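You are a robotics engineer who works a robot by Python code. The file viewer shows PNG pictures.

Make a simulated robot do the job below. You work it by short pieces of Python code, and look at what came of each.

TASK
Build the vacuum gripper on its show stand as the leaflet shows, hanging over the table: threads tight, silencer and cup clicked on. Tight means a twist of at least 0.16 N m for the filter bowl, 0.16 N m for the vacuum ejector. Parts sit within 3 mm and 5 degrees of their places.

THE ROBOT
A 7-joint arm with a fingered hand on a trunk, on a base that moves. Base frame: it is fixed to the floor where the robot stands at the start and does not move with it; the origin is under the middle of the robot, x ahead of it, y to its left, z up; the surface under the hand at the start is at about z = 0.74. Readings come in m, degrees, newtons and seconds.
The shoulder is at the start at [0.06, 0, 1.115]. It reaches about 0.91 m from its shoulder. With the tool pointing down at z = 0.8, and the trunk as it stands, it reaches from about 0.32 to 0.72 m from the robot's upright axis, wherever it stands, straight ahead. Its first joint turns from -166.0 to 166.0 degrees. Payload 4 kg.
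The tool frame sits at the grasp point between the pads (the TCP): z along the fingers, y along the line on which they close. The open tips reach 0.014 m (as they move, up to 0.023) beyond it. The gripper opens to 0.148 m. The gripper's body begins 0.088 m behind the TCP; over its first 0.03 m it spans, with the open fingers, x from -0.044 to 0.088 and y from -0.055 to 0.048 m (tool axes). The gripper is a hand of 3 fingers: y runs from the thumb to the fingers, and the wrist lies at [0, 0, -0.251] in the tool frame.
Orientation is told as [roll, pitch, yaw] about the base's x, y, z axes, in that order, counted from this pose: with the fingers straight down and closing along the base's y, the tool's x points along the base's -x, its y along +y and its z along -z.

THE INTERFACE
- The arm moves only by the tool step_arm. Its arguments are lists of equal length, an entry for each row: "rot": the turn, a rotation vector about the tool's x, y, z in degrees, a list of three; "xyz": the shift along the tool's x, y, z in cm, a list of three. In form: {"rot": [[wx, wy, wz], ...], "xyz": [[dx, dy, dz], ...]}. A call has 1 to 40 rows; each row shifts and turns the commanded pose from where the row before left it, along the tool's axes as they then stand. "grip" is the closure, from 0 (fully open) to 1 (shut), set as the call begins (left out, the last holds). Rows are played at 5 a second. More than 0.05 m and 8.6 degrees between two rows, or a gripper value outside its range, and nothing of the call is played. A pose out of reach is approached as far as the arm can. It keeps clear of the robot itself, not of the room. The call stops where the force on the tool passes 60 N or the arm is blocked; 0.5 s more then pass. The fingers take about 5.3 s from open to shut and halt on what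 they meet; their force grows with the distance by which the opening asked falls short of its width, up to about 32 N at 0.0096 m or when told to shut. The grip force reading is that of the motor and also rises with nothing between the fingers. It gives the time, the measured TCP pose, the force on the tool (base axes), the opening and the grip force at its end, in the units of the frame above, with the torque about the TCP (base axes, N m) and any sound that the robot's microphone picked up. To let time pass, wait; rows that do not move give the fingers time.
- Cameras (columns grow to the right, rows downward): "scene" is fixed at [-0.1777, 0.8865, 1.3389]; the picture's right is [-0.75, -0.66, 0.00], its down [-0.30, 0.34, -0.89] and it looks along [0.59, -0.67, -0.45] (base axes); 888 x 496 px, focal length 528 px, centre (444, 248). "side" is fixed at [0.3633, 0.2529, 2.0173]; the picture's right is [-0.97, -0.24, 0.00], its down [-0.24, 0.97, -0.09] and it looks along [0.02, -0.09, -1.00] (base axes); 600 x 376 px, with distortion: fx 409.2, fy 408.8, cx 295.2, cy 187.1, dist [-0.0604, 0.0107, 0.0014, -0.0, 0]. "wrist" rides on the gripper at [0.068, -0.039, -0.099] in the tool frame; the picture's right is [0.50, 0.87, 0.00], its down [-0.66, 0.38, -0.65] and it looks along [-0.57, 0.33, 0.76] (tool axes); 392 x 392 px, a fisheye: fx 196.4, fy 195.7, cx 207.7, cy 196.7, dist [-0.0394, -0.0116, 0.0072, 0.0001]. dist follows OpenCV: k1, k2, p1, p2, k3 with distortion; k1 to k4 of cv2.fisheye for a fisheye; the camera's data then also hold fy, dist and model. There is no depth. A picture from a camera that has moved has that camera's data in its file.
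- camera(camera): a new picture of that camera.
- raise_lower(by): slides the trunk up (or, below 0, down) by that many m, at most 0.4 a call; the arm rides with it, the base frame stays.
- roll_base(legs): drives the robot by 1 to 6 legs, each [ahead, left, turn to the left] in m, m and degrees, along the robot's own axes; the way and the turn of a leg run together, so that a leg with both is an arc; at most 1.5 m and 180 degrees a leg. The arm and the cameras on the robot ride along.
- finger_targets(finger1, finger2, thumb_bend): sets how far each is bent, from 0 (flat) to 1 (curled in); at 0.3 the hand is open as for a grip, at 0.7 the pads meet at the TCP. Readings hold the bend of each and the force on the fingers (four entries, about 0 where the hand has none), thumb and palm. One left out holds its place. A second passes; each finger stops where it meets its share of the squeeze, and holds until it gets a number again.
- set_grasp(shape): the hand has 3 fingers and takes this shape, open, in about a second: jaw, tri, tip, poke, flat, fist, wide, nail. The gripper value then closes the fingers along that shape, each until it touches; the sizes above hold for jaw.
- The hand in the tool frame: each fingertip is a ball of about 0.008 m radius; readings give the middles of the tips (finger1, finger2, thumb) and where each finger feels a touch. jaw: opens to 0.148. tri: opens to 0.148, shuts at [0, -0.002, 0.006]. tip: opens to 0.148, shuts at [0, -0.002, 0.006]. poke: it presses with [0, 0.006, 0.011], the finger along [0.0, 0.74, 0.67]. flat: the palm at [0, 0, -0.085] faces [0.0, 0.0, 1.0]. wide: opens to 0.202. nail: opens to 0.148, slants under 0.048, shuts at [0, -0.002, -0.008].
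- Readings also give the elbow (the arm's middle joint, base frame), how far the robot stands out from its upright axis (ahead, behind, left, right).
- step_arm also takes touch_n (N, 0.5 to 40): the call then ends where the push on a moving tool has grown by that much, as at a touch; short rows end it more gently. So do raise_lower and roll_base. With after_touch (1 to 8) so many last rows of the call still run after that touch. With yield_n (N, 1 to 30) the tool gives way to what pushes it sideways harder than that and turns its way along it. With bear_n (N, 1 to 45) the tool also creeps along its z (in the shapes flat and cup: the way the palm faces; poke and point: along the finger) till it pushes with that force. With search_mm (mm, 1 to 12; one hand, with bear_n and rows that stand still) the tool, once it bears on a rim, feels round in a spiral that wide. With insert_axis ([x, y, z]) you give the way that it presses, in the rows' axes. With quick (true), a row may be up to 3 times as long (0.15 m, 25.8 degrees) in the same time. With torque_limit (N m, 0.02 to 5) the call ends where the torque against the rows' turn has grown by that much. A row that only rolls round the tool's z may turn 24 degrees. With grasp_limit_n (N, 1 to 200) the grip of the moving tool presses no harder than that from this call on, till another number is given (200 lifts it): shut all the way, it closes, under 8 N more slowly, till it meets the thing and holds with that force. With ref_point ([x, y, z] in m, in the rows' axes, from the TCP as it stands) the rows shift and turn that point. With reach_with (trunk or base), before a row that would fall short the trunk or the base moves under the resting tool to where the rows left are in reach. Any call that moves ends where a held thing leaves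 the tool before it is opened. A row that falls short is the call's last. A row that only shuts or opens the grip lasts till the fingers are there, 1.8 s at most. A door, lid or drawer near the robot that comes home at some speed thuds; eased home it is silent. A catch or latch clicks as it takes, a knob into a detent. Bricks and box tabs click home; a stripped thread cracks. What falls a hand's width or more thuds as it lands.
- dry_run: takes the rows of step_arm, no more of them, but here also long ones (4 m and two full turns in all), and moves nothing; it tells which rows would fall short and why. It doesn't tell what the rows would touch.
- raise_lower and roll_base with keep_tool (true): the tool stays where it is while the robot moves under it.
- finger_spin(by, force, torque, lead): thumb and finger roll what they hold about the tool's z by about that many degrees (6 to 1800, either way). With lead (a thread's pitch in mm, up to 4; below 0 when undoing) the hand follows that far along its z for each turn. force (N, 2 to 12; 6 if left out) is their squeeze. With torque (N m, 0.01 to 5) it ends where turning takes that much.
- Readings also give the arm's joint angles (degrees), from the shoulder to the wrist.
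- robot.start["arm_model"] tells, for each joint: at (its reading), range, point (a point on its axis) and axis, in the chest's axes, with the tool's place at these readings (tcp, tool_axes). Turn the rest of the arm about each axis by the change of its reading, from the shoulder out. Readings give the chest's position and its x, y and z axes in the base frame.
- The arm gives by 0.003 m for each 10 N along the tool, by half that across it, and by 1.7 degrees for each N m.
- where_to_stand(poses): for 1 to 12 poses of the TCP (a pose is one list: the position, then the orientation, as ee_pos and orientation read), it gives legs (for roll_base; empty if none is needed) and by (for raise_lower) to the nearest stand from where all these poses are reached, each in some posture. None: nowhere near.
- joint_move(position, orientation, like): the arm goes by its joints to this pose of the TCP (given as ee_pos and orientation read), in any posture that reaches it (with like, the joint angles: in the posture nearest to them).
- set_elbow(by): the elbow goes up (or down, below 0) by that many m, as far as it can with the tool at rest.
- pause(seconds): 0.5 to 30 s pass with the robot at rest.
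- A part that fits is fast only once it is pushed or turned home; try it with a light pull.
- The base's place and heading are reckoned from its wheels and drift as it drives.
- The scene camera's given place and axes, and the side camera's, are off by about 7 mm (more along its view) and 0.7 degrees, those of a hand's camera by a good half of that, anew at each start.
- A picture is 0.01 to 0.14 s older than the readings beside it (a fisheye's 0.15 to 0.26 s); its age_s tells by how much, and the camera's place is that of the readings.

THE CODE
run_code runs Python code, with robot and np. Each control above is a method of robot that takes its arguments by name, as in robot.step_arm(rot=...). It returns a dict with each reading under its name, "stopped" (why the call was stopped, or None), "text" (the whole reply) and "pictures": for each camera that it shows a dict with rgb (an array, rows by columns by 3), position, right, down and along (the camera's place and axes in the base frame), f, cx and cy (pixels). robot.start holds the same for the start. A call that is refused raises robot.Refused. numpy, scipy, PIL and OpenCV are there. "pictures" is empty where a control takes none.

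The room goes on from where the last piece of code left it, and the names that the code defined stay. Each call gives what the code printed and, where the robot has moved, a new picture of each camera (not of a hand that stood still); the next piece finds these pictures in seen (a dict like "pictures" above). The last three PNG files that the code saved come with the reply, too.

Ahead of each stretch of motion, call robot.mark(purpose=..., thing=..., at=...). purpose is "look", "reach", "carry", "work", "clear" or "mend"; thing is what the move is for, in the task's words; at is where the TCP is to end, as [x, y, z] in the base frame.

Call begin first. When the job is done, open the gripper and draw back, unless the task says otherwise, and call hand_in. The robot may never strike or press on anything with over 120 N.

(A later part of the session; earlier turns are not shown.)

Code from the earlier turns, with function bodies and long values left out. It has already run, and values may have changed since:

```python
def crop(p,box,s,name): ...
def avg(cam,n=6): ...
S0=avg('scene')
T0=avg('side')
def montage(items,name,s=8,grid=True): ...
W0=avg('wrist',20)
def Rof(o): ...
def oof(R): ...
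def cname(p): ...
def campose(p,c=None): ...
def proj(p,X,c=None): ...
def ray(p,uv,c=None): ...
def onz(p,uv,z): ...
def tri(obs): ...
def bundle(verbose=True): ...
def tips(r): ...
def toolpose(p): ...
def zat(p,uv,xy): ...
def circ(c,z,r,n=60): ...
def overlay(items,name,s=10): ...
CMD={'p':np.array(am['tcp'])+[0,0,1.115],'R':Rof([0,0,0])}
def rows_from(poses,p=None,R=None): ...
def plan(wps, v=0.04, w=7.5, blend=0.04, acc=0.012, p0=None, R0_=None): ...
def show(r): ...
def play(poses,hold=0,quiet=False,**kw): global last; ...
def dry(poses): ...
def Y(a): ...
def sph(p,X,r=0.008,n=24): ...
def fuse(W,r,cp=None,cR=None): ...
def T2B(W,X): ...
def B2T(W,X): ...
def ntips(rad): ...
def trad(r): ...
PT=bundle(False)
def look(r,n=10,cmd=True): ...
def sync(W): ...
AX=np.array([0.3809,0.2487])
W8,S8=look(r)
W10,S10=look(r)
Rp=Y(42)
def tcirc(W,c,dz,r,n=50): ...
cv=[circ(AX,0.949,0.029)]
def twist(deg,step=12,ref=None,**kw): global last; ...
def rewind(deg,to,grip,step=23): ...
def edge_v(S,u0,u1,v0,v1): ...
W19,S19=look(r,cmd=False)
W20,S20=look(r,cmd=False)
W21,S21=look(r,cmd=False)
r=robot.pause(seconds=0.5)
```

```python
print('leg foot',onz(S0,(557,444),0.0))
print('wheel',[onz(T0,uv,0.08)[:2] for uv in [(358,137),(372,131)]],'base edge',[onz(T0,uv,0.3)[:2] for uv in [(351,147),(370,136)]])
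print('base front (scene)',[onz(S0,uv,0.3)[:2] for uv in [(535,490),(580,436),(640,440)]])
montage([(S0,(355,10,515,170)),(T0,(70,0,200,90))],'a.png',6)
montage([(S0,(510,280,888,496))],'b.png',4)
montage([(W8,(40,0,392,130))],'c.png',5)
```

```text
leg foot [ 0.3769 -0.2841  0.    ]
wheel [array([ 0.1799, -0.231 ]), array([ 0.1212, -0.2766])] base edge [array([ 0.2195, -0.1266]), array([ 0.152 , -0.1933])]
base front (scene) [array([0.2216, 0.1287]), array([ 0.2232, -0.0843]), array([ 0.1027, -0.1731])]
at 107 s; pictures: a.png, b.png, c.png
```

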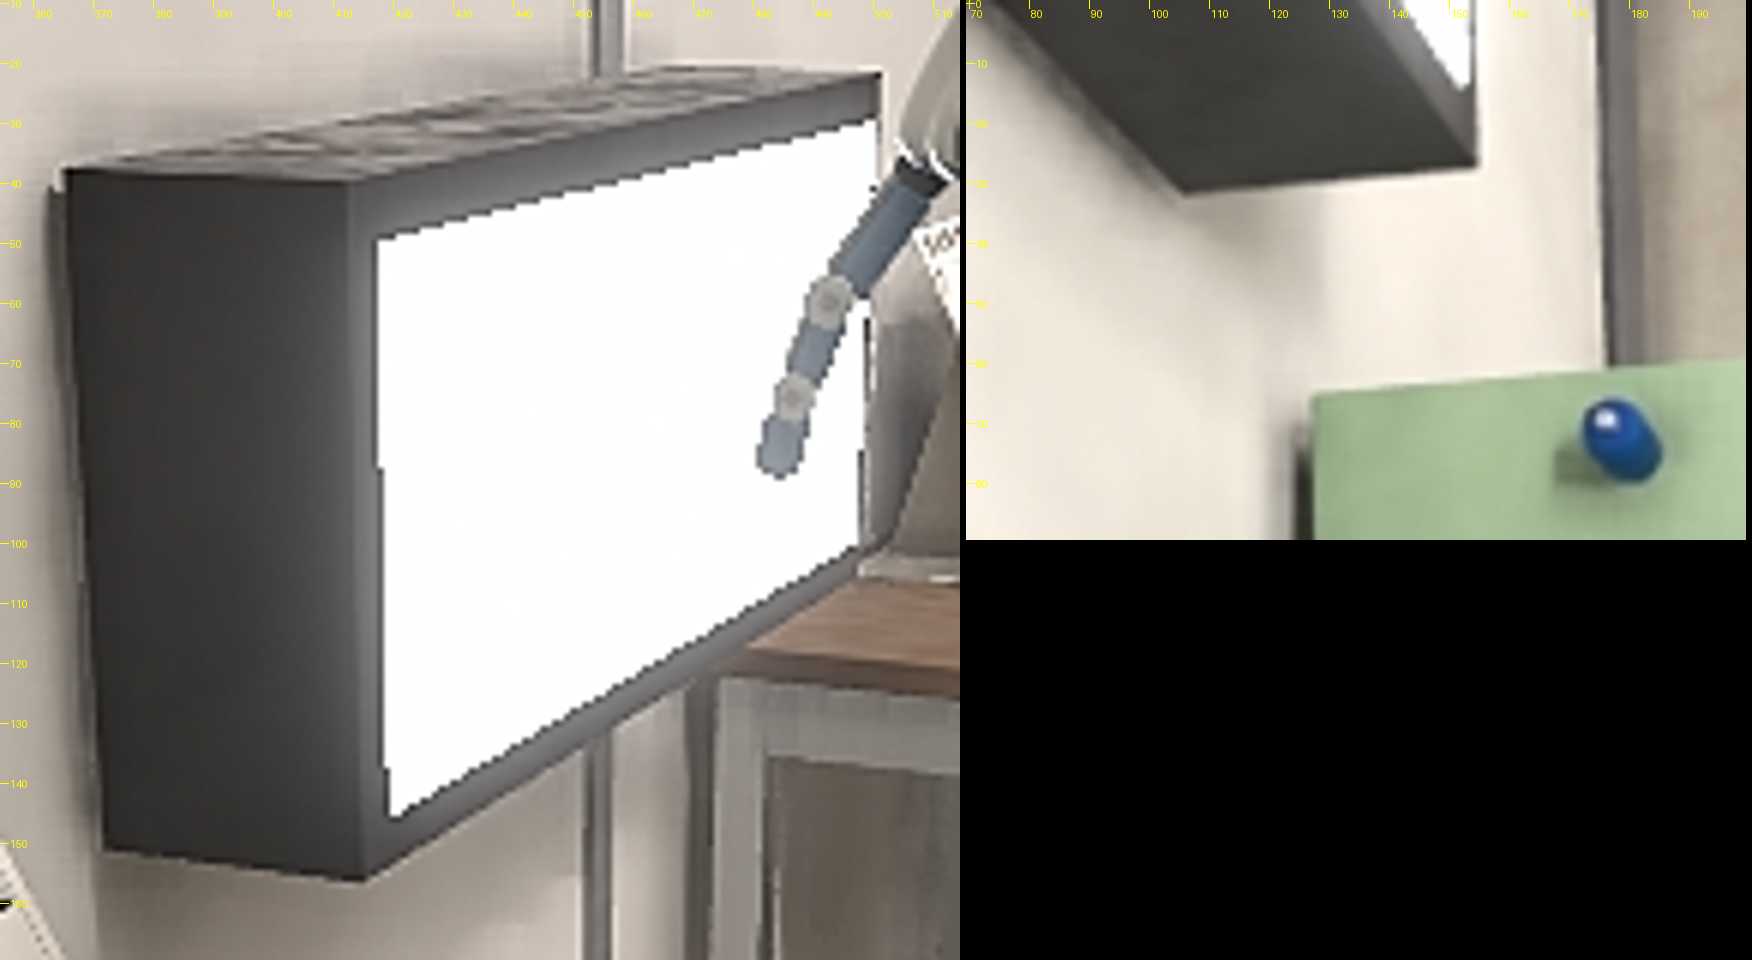

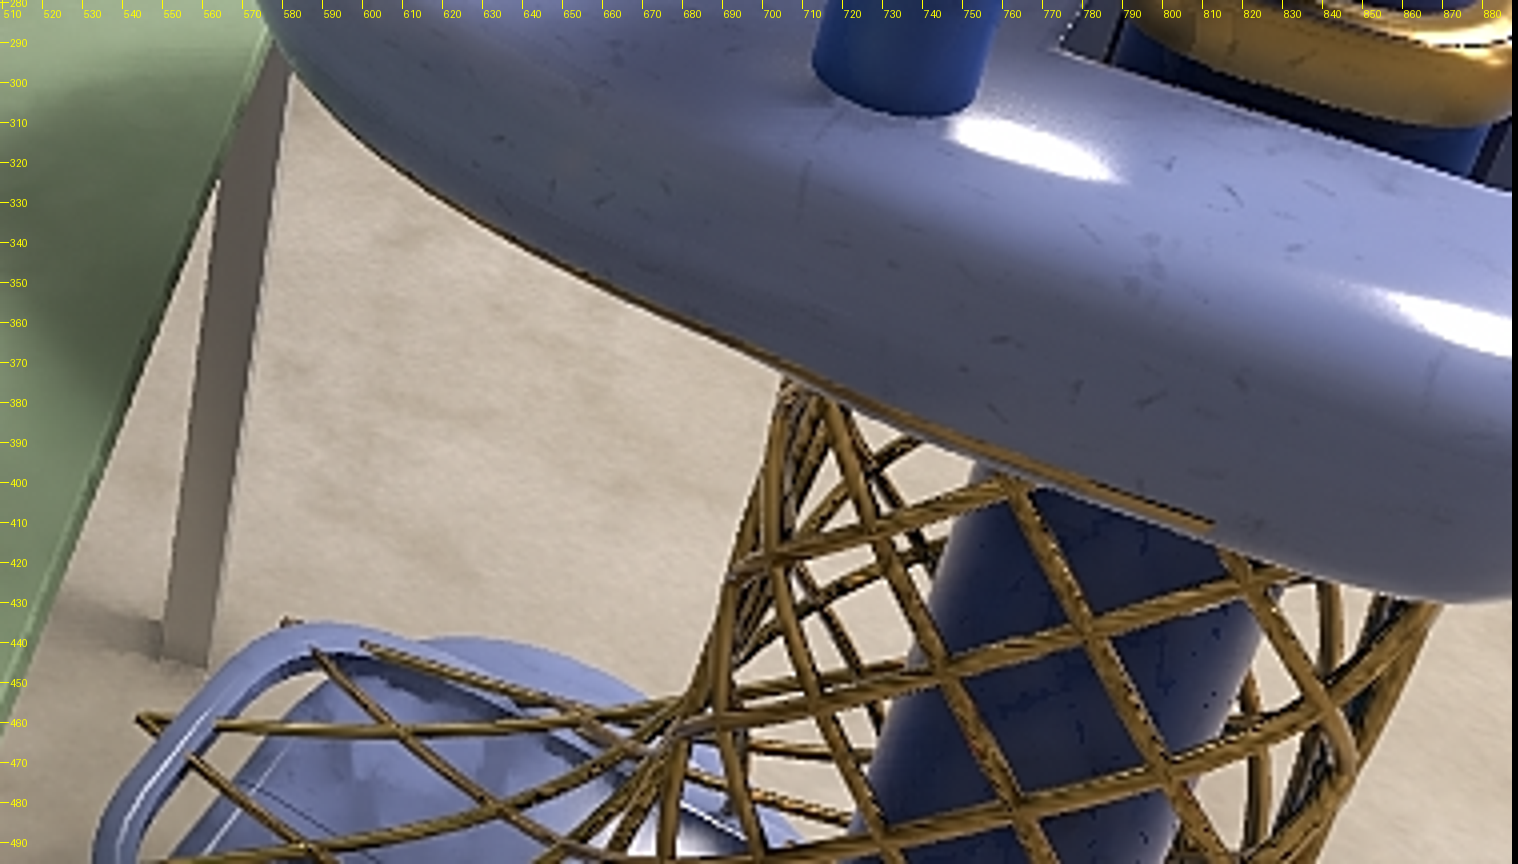

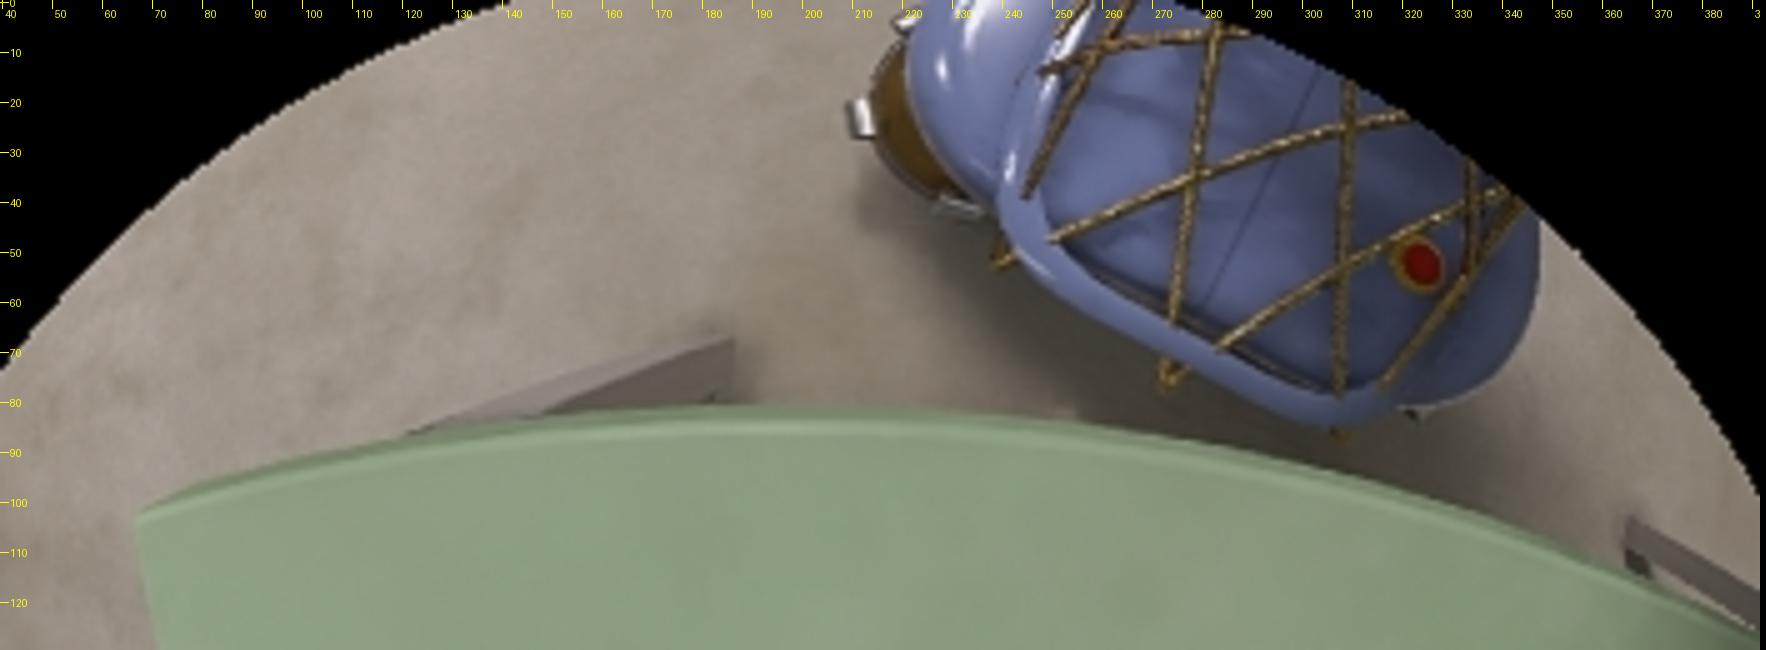

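```python
print('box corner',tri([(S0,(415,156)),(T0,(154.5,27))]),tri([(S0,(372,151)),(T0,(106,31.5))]))
print('leg',onz(W8,(186.5,67),0.0),onz(W8,(186.5,78),0.0),'other leg',onz(W8,(365,104),0.0))
print('wheel',[onz(W8,uv,0.08)[:2] for uv in [(209,23),(227,42),(235,44)]],'frame',[onz(W8,uv,0.3)[:2] for uv in [(238,53),(272,77),(307,87)]])
print('chest outline',[onz(T0,uv,0.9)[:2] for uv in [(362,165),(364,185),(370,200),(382,215),(400,229),(420,240),(460,252)]])
print('chest underside',zat(S0,(640,343),(0.09,0.17)))
e=PT['ej']
print(tri([(S0,(412.1,194.0)),(T0,(176.1,69.2)),(W0,(134.6,195.4))]))
overlay([(S21,(395,185,430,222),[circ(e,0.739,0.0165),circ(e,0.774,0.0165),circ(e,e[2],0.004,12)]),(W10,(165,300,200,335),[circ(e,0.739,0.0165),circ(e,0.774,0.0165),circ(e,e[2],0.004,12)])],'a.png',16)
```

```text
box corner [ 0.9152 -0.2107  0.8709] [ 1.0558 -0.164   0.8694]
leg [ 0.3603 -0.2852  0.    ] [ 0.4113 -0.2679  0.    ] other leg [0.0499 0.6692 0.    ]
wheel [array([ 0.1359, -0.2643]), array([ 0.1947, -0.1689]), array([ 0.1904, -0.1372])] frame [array([ 0.245 , -0.1387]), array([ 0.2711, -0.0154]), array([0.2387, 0.1059])]
chest outline [array([0.2284, 0.0469]), array([0.2102, 0.0993]), array([0.1848, 0.1353]), array([0.1436, 0.167 ]), array([0.0872, 0.1918]), array([0.0275, 0.2074]), array([-0.0863,  0.2122])]
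chest underside 0.8176806440235845
[ 0.8461 -0.1257  0.7897]
at 107 s; pictures: a.png
```

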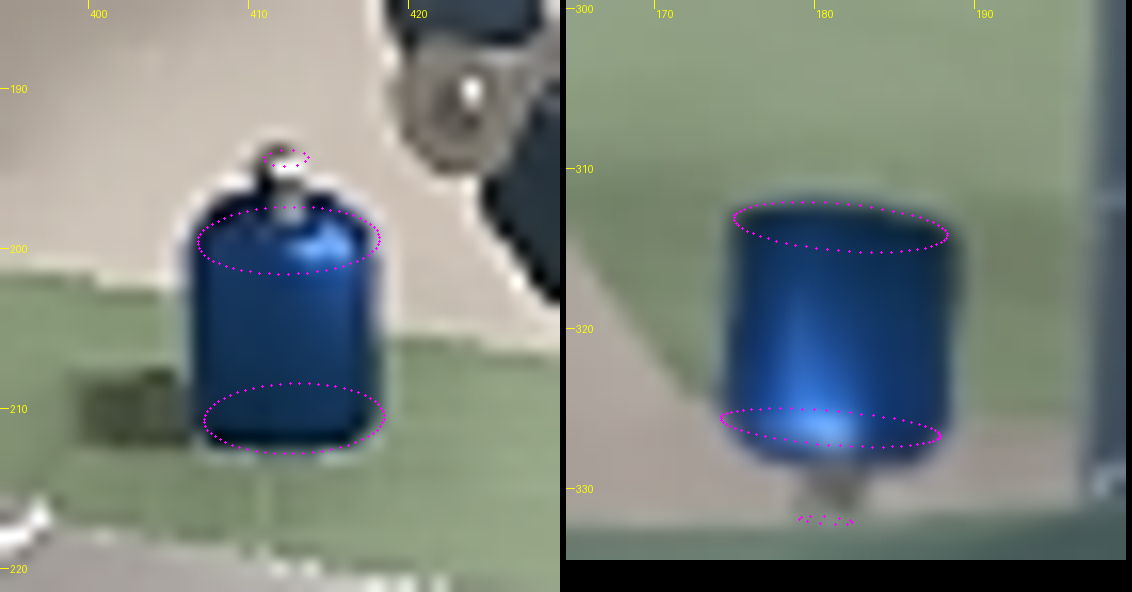

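```python
nrm=np.array([0.950,0.311])
for uv in [(704,380),(697,400),(690,425),(686,445)]:
    t,d=ray(S0,uv); s=(0.08-t[1])/d[1]; X=t+s*d; print(uv,X,0.2415-X[:2]@nrm)
CMD['p']=np.array([0.3806,0.2485,1.0062]); CMD['R']=Y(-137.9)
p=CMD['p']
robot.mark(purpose='clear',thing='filter bowl',at=[p[0],p[1],1.07])
r=play([],hold=1,grip=0.56,quiet=True)
robot.mark(purpose='reach',thing='vacuum ejector',at=[e[0],e[1],0.768])
pl=plan([((p[0],p[1],1.085),Y(-110)),((0.45,0.08,1.07),Y(-60)),((0.56,-0.11,0.97),Y(0))],blend=[0.03,0.08],w=8.3)
dry(pl)
r=play(pl)
```

```text
(704, 380) [-0.0413  0.08    0.7423] 0.25586626405057233
(697, 400) [-0.0393  0.08    0.697 ] 0.2539728223584997
(690, 425) [-0.0394  0.08    0.639 ] 0.2540063628571515
(686, 445) [-0.0419  0.08    0.5919] 0.25639438399971415
20 every row is in reach
fingertips at the last pose, as now bent (base frame): [[0.525, -0.09, 0.963], [0.595, -0.09, 0.963], [0.56, -0.151, 0.963]]
t 112.5; stopped None; ee_pos [0.5583, -0.1112, 0.9691]; orientation [-0.1, 0.0, -0.1]; ft_force [0.1, 0.4, -0.3]; ft_torque [0.05, -0.01, -0.02]; gripper_width 0.0653; finger_force 0.1; bend [0.53, 0.52, 0.52]; finger forces [0.0, 0.0, 0.0, 0.0, 0.0, 0.1]; fingertips [[0.0348, 0.0197, 0.006], [-0.035, 0.0204, 0.0052], [0.0002, -0.0409, 0.0067]]; joint angles [6.1, 35.2, -9.1, 89.1, 6.3, 56.2, -107.1]; elbow [0.2826, -0.0296, 1.3685]; chest position [-0.0003, -0.0006, 1.1156]; {"joints allow a turn about the tool's z of": [320.0, -110.0]}
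at 113 s; pictures: scene, wrist, side
```

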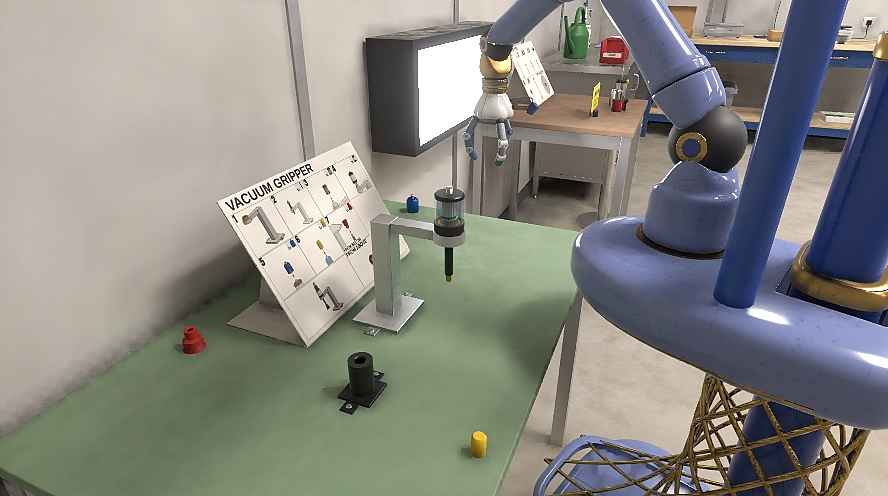

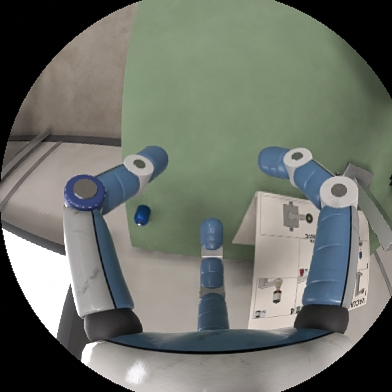

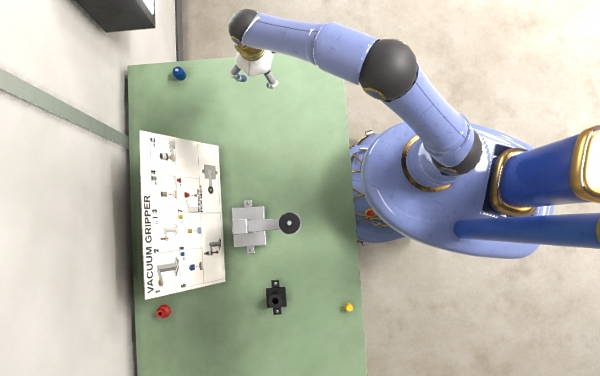

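```python
S22=avg('scene',3); T22=avg('side',3); rb=r
r=robot.roll_base(legs=[[0.175,0.02,0]]); print(r['text']); r23=r
W23,S23=look(r,cmd=False); T23=avg('side',3)
tp=T2B(W23,ntips(trad(r)))
ec=[circ(e,0.739,0.017),circ(e,0.773,0.017),circ(e,e[2],0.004,12)]
overlay([(S23,(410,100,490,160),[sph(S23,x) for x in tp]),(T23,(150,30,230,95),[sph(T23,x) for x in tp]),(W23,(130,100,250,200),ec)],'a.png',7)
```

```text
t: 114.5
ee_pos: [0.7339, -0.0902, 0.9698]
orientation: [-0.2, -0.1, -0.2]
ft_force: [0.1, 1.1, 0.2]
ft_torque: [-0.02, -0.04, -0.04]
gripper_width: 0.0653
finger_force: 0.1
shape: jaw
bend: [0.53, 0.52, 0.52]
finger forces: [0.0, 0.0, 0.0, 0.1, 0.0, 0.1]
fingertips: [[0.0348, 0.0197, 0.006], [-0.035, 0.0204, 0.0052], [0.0002, -0.0409, 0.0067]]
joint angles: [6.0, 35.1, -9.2, 89.1, 6.2, 56.3, -106.9]
elbow: [0.456, -0.0081, 1.3683]
trunk travel left (down, up): [-0.551, 0.039]
robot x, y, heading: [0.1751, 0.0204, -0.1]
stands out: [0.628, 0.32, 0.341, 0.281]
chest position: [0.1739, 0.021, 1.1164]
chest axes: [[1.0, 0.0, 0.0006], [0.0, 1.0, 0.0], [-0.0006, 0.0, 1.0]]
at 114 s; pictures: scene, wrist, side, a.png
```

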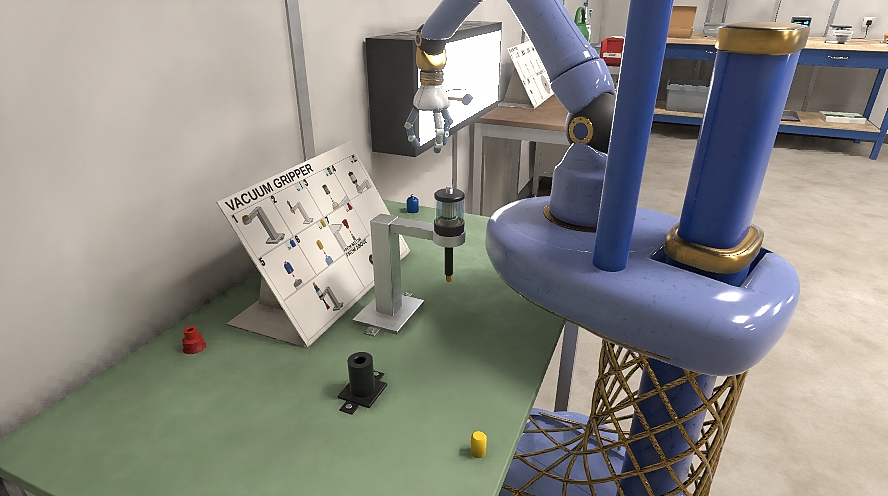

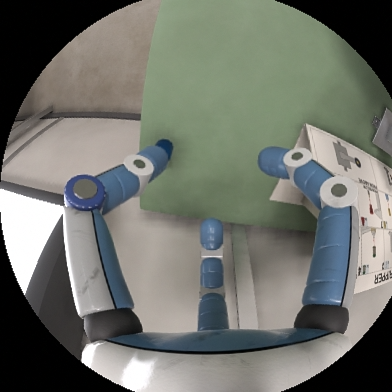

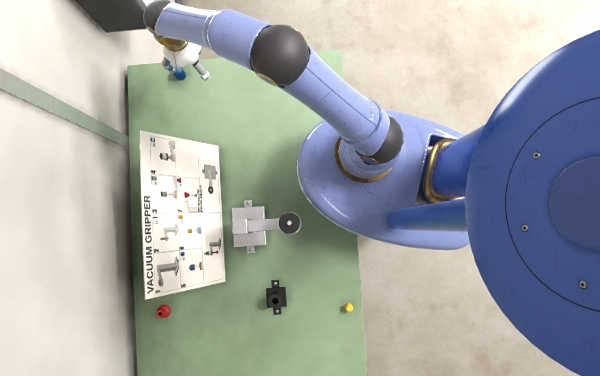

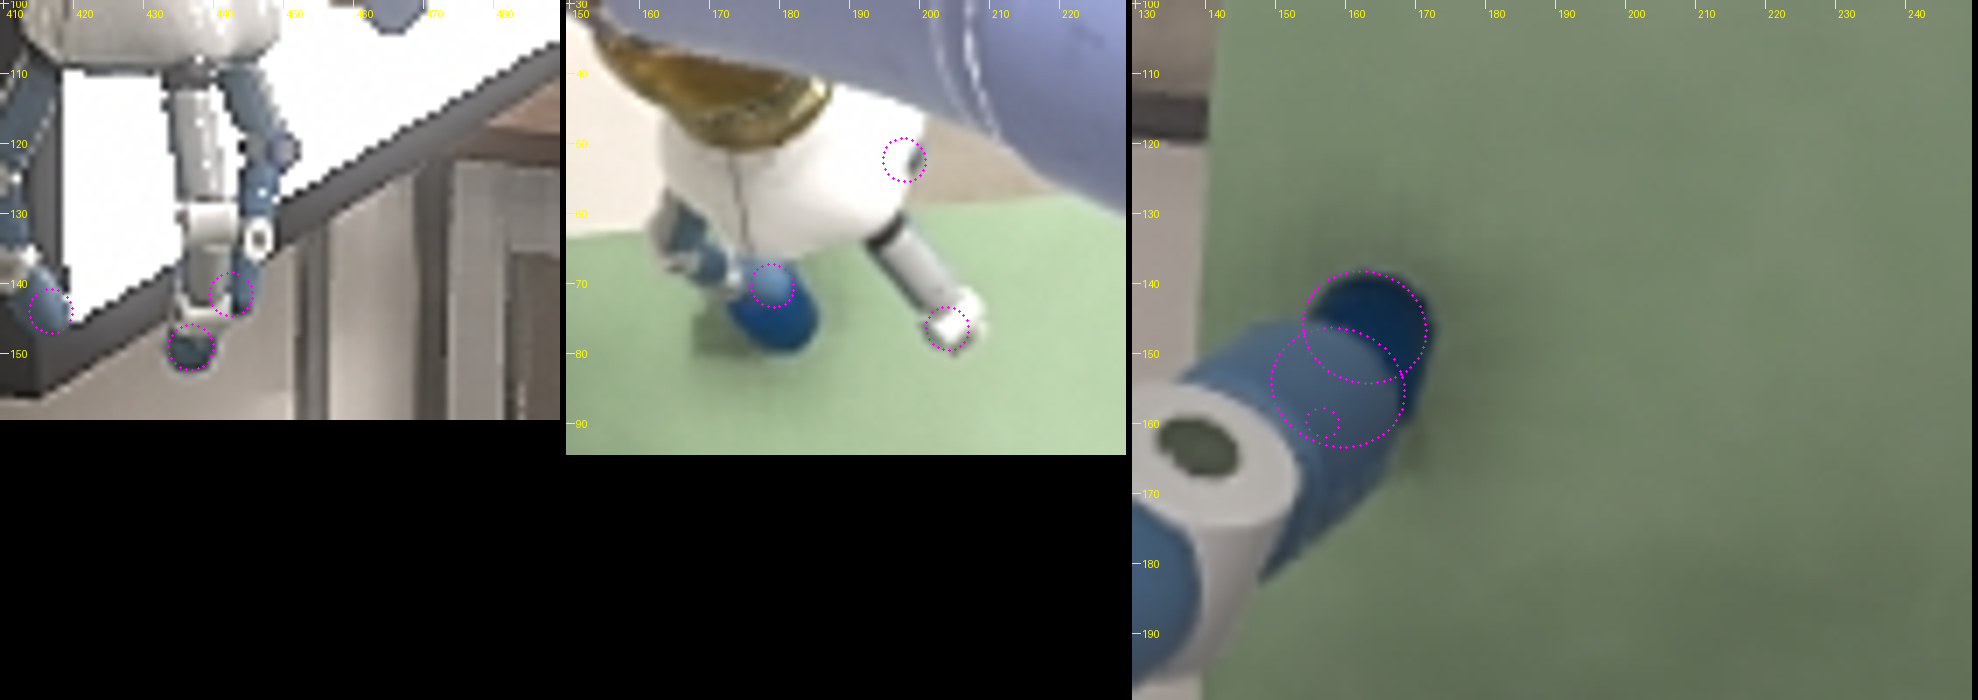

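```python
CMD['p']=W23['tp'].copy(); CMD['R']=Y(-0.1)
pl=plan([((e[0]-0.004,e[1]+0.003,0.88),Y(0)),((e[0],e[1]+0.001,0.813),Y(0))],blend=0.06)
dry(pl)
r=play(pl,hold=1,grip=0.64)
W24,S24=look(r); print(W24['raw'][0],CMD['p'])
overlay([(W24,(150,110,275,235),ec),(S24,(385,160,440,222),ec)],'a.png',9)
```

```text
9 every row is in reach
fingertips at the last pose, as now bent (base frame): [[0.812, -0.105, 0.806], [0.882, -0.105, 0.806], [0.847, -0.166, 0.806]]
t 116.6; stopped None; ee_pos [0.8458, -0.1247, 0.8117]; orientation [-0.2, 0.0, -0.2]; ft_force [-0.2, 0.3, -0.2]; ft_torque [0.0, 0.0, 0.02]; gripper_width 0.0532; finger_force 0.1; bend [0.56, 0.56, 0.56]; finger forces [0.0, 0.0, 0.0, 0.0, 0.0, 0.0]; fingertips [[0.0299, 0.0162, 0.0061], [-0.0305, 0.0173, 0.0059], [-0.0005, -0.0351, 0.006]]; joint angles [10.8, 70.9, -6.4, 49.1, 6.8, 60.3, -106.1]; elbow [0.5596, -0.0441, 1.1919]; chest position [0.1752, 0.0207, 1.116]; {"joints allow a turn about the tool's z of": [300.0, -80.0]}
[ 0.8464 -0.1239  0.8134] [ 0.8461 -0.1246  0.813 ]
at 117 s; pictures: scene, wrist, side, a.png
```

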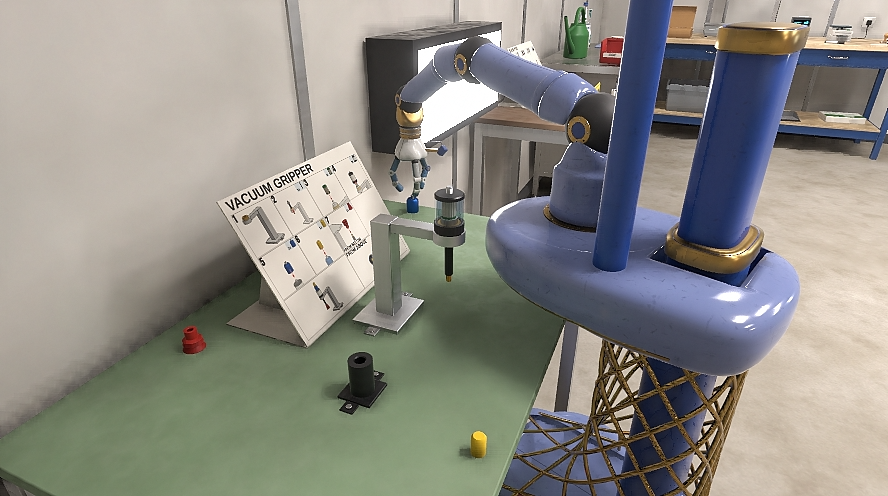

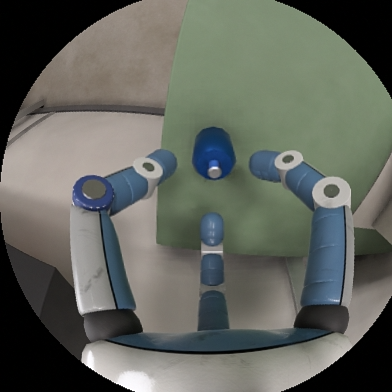

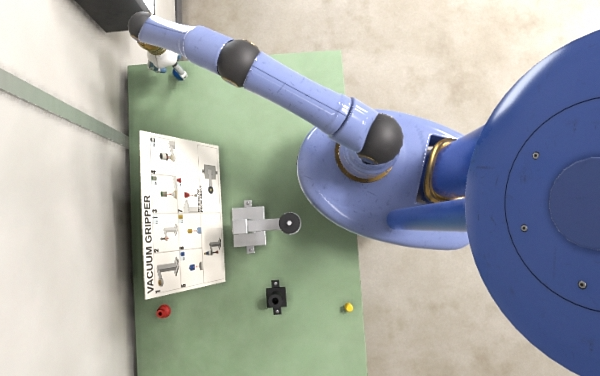

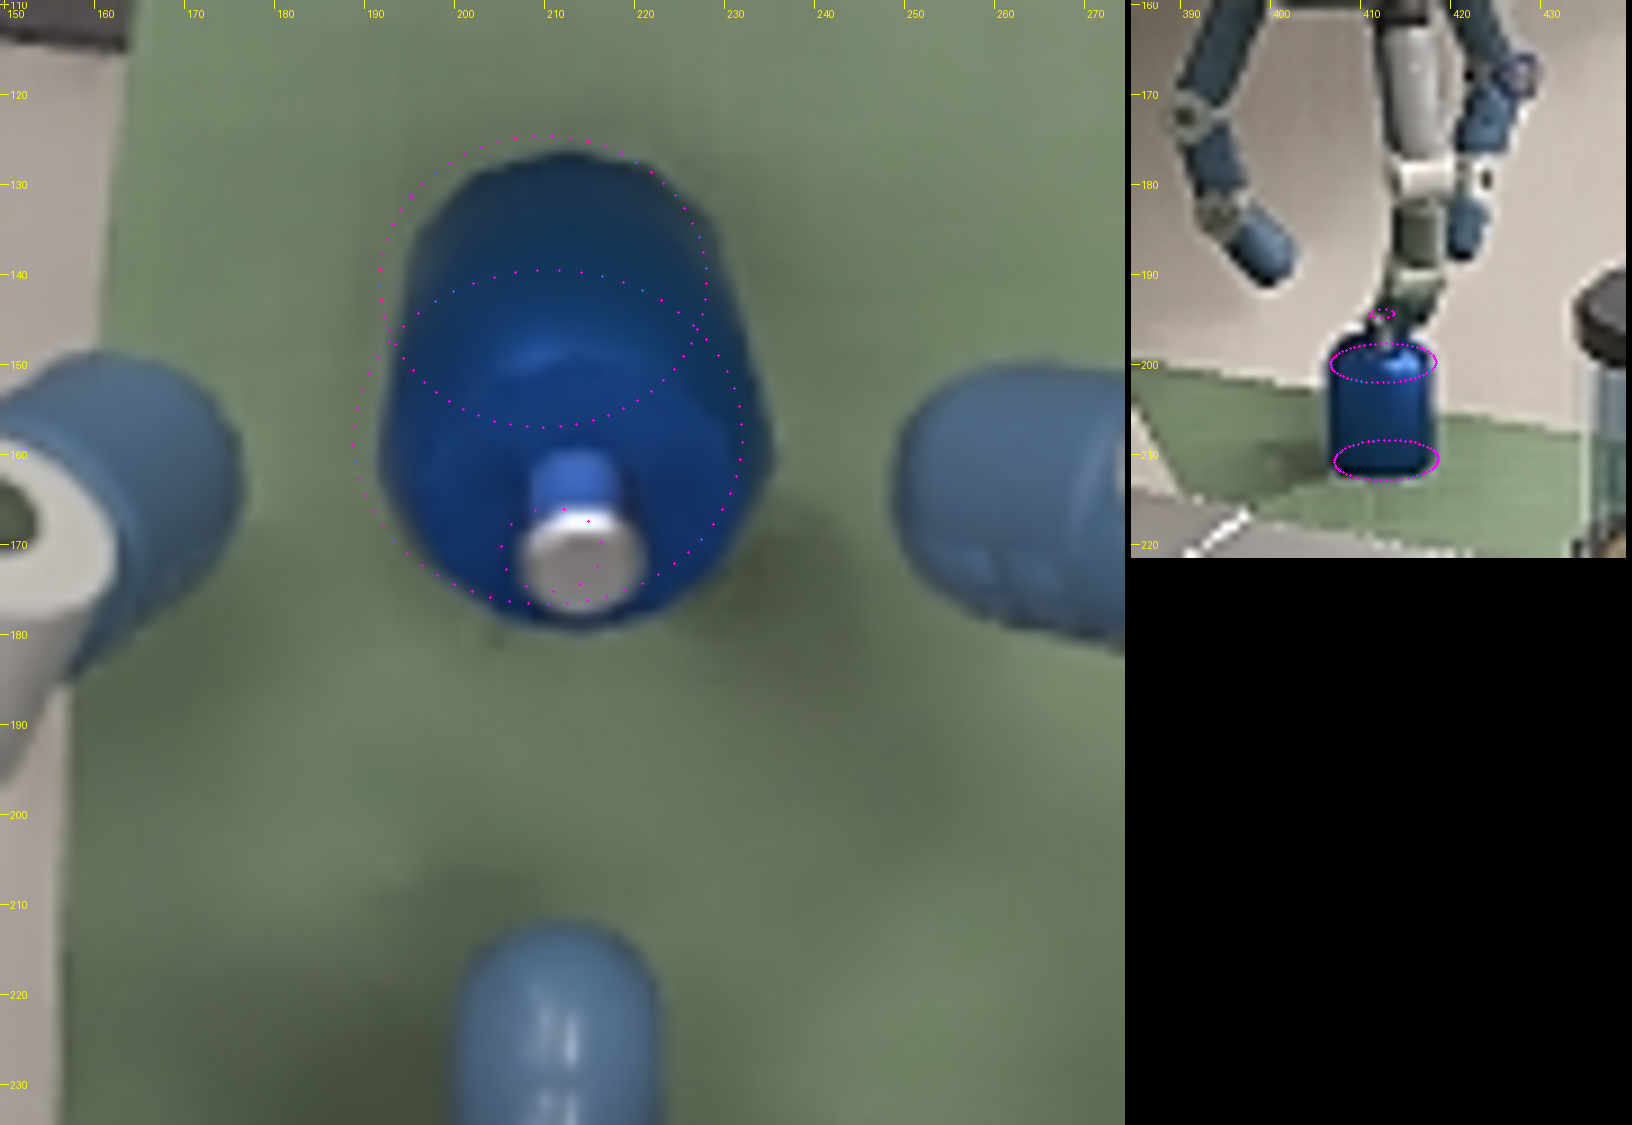

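```python
e2=onz(W24,(214.1,172.8),0.7895); print(e2,W24['tp'])
d=e2-W24['tp']; q=CMD['p'][:2]+d[:2]
play(plan([((*q,0.795),None),((*q,0.7685),Y(0))],v=0.02,acc=0.008,blend=0.012),grip=0.69)
r=play([],hold=1,grip=1.0,grasp_limit_n=18)
W25,S25=look(r); print(W25['raw'][0],CMD['p'])
ec=[circ(e2,0.739,0.017),circ(e2,0.773,0.017),circ(e2,e2[2],0.004,12)]
overlay([(W25,(150,110,275,245),ec),(S25,(385,160,440,222),ec)],'a.png',9)
```

```text
[ 0.8467 -0.1224  0.7895] [ 0.8461 -0.1244  0.8124]
t 117.8; stopped None; ee_pos [0.8478, -0.1241, 0.7674]; orientation [-0.2, 0.0, -0.2]; ft_force [0.0, 0.1, -0.5]; ft_torque [0.04, 0.02, -0.03]; gripper_width 0.0457; finger_force 0.2; bend [0.58, 0.58, 0.58]; finger forces [0.0, 0.1, 0.0, 0.1, 0.0, 0.0]; fingertips [[0.0264, 0.0148, 0.0059], [-0.0256, 0.0147, 0.0059], [0.0, -0.0307, 0.0052]]; joint angles [11.0, 76.8, -5.9, 44.9, 6.6, 58.5, -105.7]; elbow [0.5653, -0.0483, 1.1594]; chest position [0.1751, 0.0206, 1.116]; {"joints allow a turn about the tool's z of": [290.0, -80.0]}
t 119.5; stopped None; ee_pos [0.8477, -0.1241, 0.7675]; orientation [-0.2, 0.0, -0.2]; ft_force [-0.3, -0.2, 0.4]; ft_torque [0.01, 0.01, 0.03]; gripper_width 0.0317; finger_force 14.7; bend [0.6, 0.64, 0.62]; finger forces [12.0, 11.1, 0.1, 0.1, 11.6, 0.0]; fingertips [[0.0227, 0.0142, 0.005], [-0.0177, 0.0108, 0.0055], [0.0, -0.0208, 0.0047]]; joint angles [11.0, 76.7, -5.9, 45.0, 6.6, 58.4, -105.7]; elbow [0.5648, -0.0471, 1.1542]; chest position [0.1751, 0.0206, 1.116]; {'mean force': [-0.14, 0.03, -0.03], 'touch': [[0.0183, 0.0128, 0.0048], [-0.0128, 0.0097, 0.0046], [-0.0003, -0.0161, 0.0049]], "joints allow a turn about the tool's z of": [290.0, -80.0]}
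[ 0.8485 -0.1231  0.7698] [ 0.8468 -0.1226  0.7685]
at 120 s; pictures: scene, wrist, side, a.png
```

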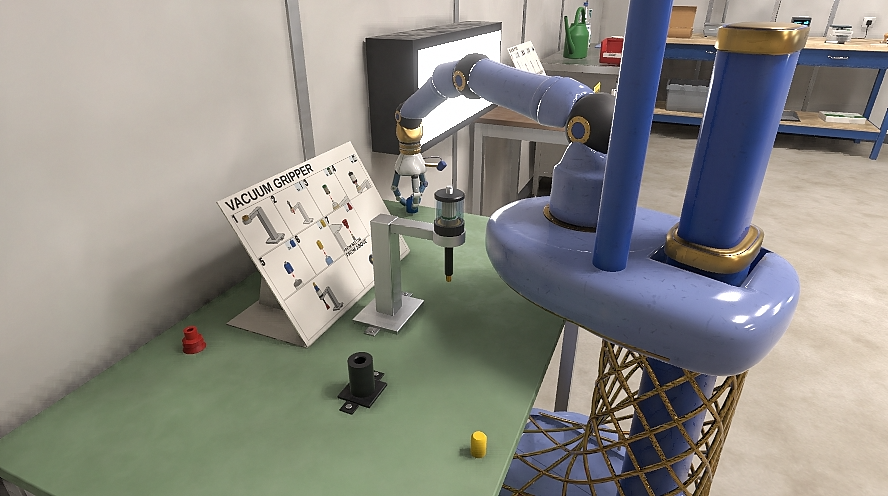

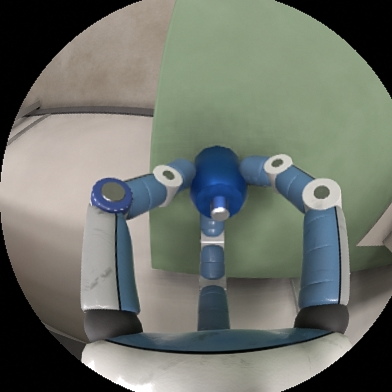

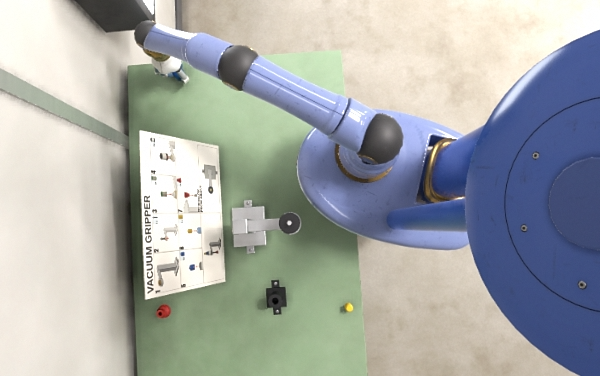

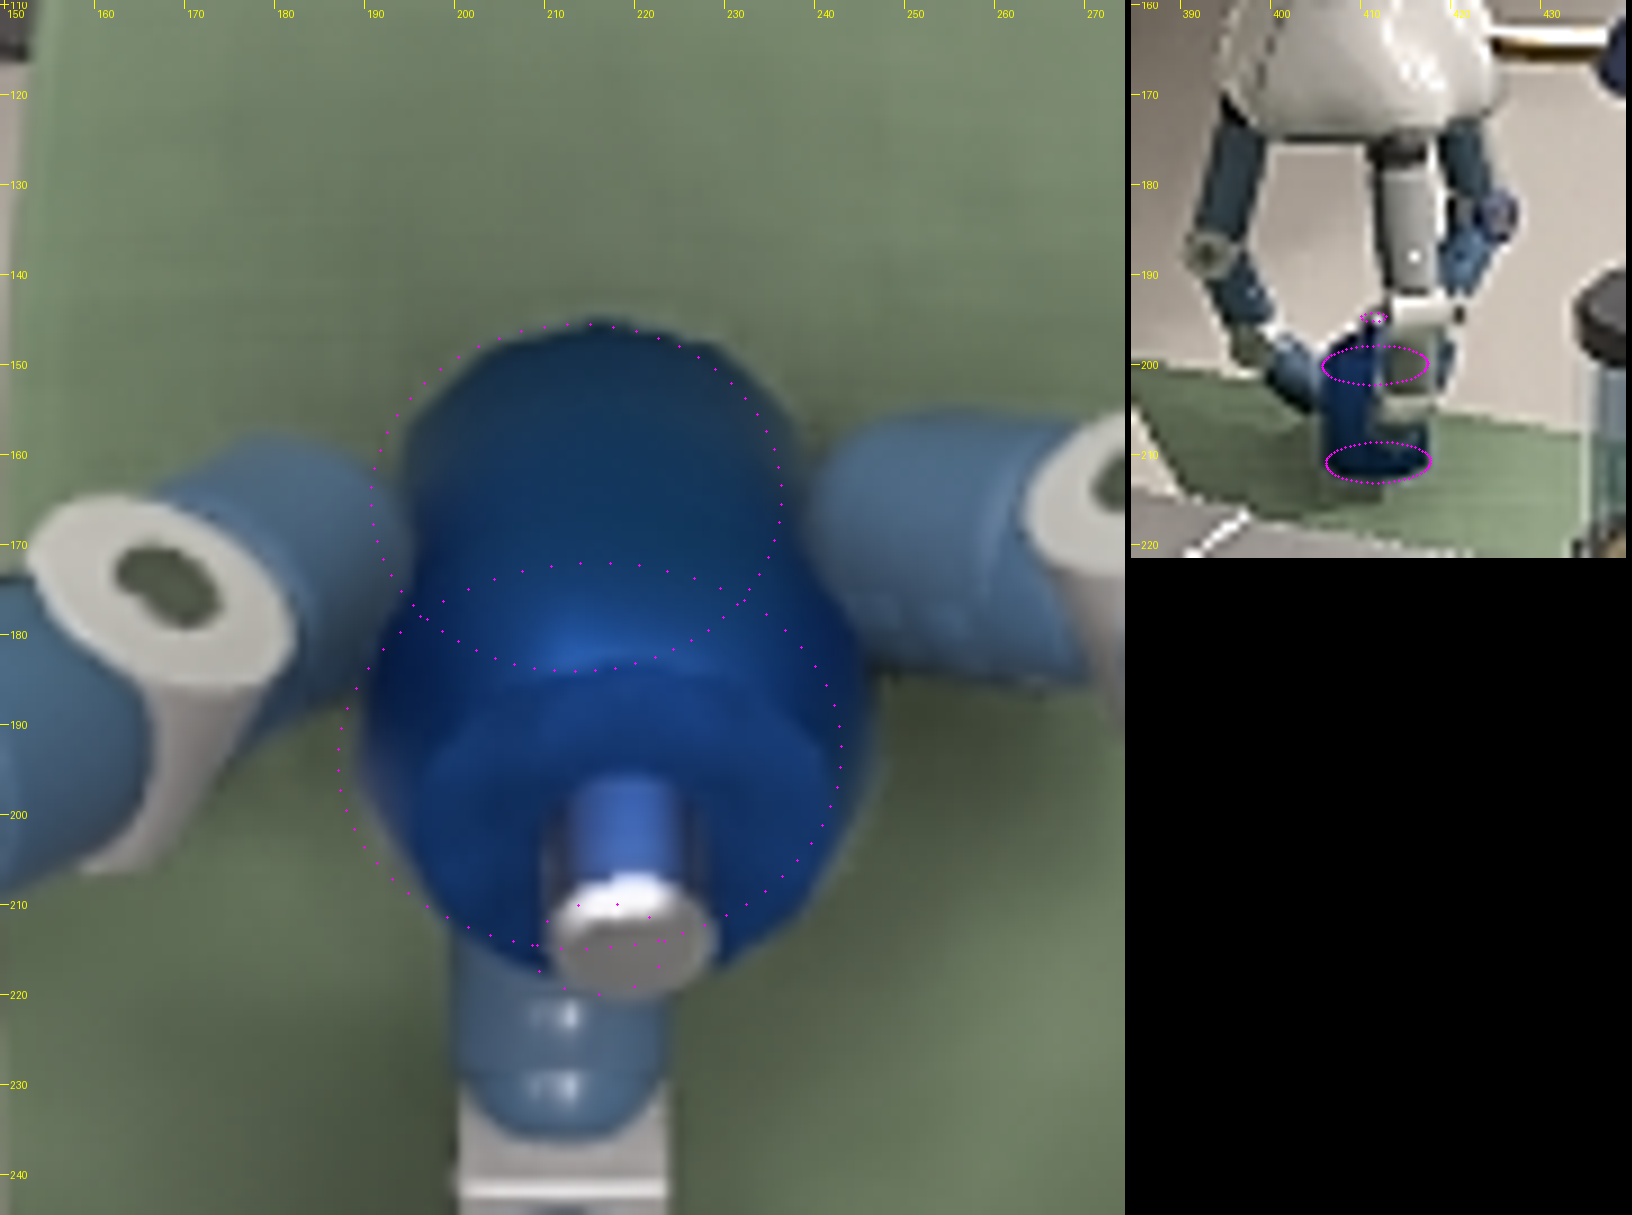

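```python
def ccentre(P):
    P=np.array(P)[:,:2]; A=2*(P[1:]-P[0]); b=(P[1:]**2).sum(1)-(P[0]**2).sum(); c=np.linalg.solve(A,b); return c,np.linalg.norm(P[0]-c)
et=B2T(W25,onz(W25,(219.7,215.7),0.7895)); print(et,ccentre(last['fingertips']),ccentre(last['touch']))
zn=zat(S22,(448.8,186.3),AX); zc=zat(S22,(448.8,192.7),AX); print(zn,zc)
off=Rp@et; tgt=np.r_[AX,zn+0.010+0.0505]-off; print(tgt)
robot.mark(purpose='carry',thing='vacuum ejector',at=(tgt-[0,0,0.016]).tolist())
p=CMD['p']
pl=plan([((p[0],p[1],0.80),Y(0)),((0.72,-0.09,0.98),None),((0.50,0.10,1.12),None),((tgt[0],tgt[1],1.115),Rp),(tgt,Rp)],blend=[0.02,0.1,0.1,0.035])
dry(pl)
r=play(pl,hold=2)
W26,S26=look(r); r26=r; print(W26['raw'][0],CMD['p'])
cv=[tcirc(W26,et,0,0.004,14),tcirc(W26,et,0.0505,0.0168),circ(AX,zc-0.002,0.0255),circ(AX,zn,0.005,20),circ(AX,0.949,0.029)]
overlay([(W26,(165,95,265,230),cv),(S26,(420,135,480,215),cv)],'a.png',10)
```

```text
[ 0.0015  0.0028 -0.0212] (array([0.0034, 0.0019]), np.float64(0.022912047018672266)) (array([0.0037, 0.0018]), np.float64(0.018305314934001657))
1.0311314336429713 1.0195868979103322
[0.3838 0.2476 1.0704]
23 every row is in reach
fingertips at the last pose, as now bent (base frame): [[0.358, 0.243, 1.064], [0.391, 0.268, 1.063], [0.399, 0.233, 1.064]]
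t 124.7; stopped None; ee_pos [0.384, 0.2492, 1.0682]; orientation [0.1, 0.0, 42.0]; ft_force [-0.6, 0.0, -1.2]; ft_torque [-0.03, -0.01, -0.02]; gripper_width 0.0319; finger_force 18.1; bend [0.6, 0.63, 0.63]; finger forces [18.5, 16.3, 0.0, 0.0, 14.2, 0.0]; fingertips [[0.0222, 0.0152, 0.0049], [-0.0177, 0.0124, 0.005], [-0.0005, -0.02, 0.0055]]; joint angles [-21.5, -12.2, 31.2, 131.0, 7.3, 59.7, -83.5]; elbow [0.1898, 0.0248, 1.4478]; chest position [0.175, 0.0208, 1.1158]; {'mean force': [0.0, 0.35, -0.61], 'touch': [[0.0176, 0.0126, 0.0056], [-0.0131, 0.0102, 0.0045], [-0.0003, -0.0149, 0.0047]], "joints allow a turn about the tool's z of": [170.0, -90.0]}
[0.3846 0.2491 1.0707] [0.3838 0.2476 1.0704]
at 125 s; pictures: scene, wrist, side, a.png
```

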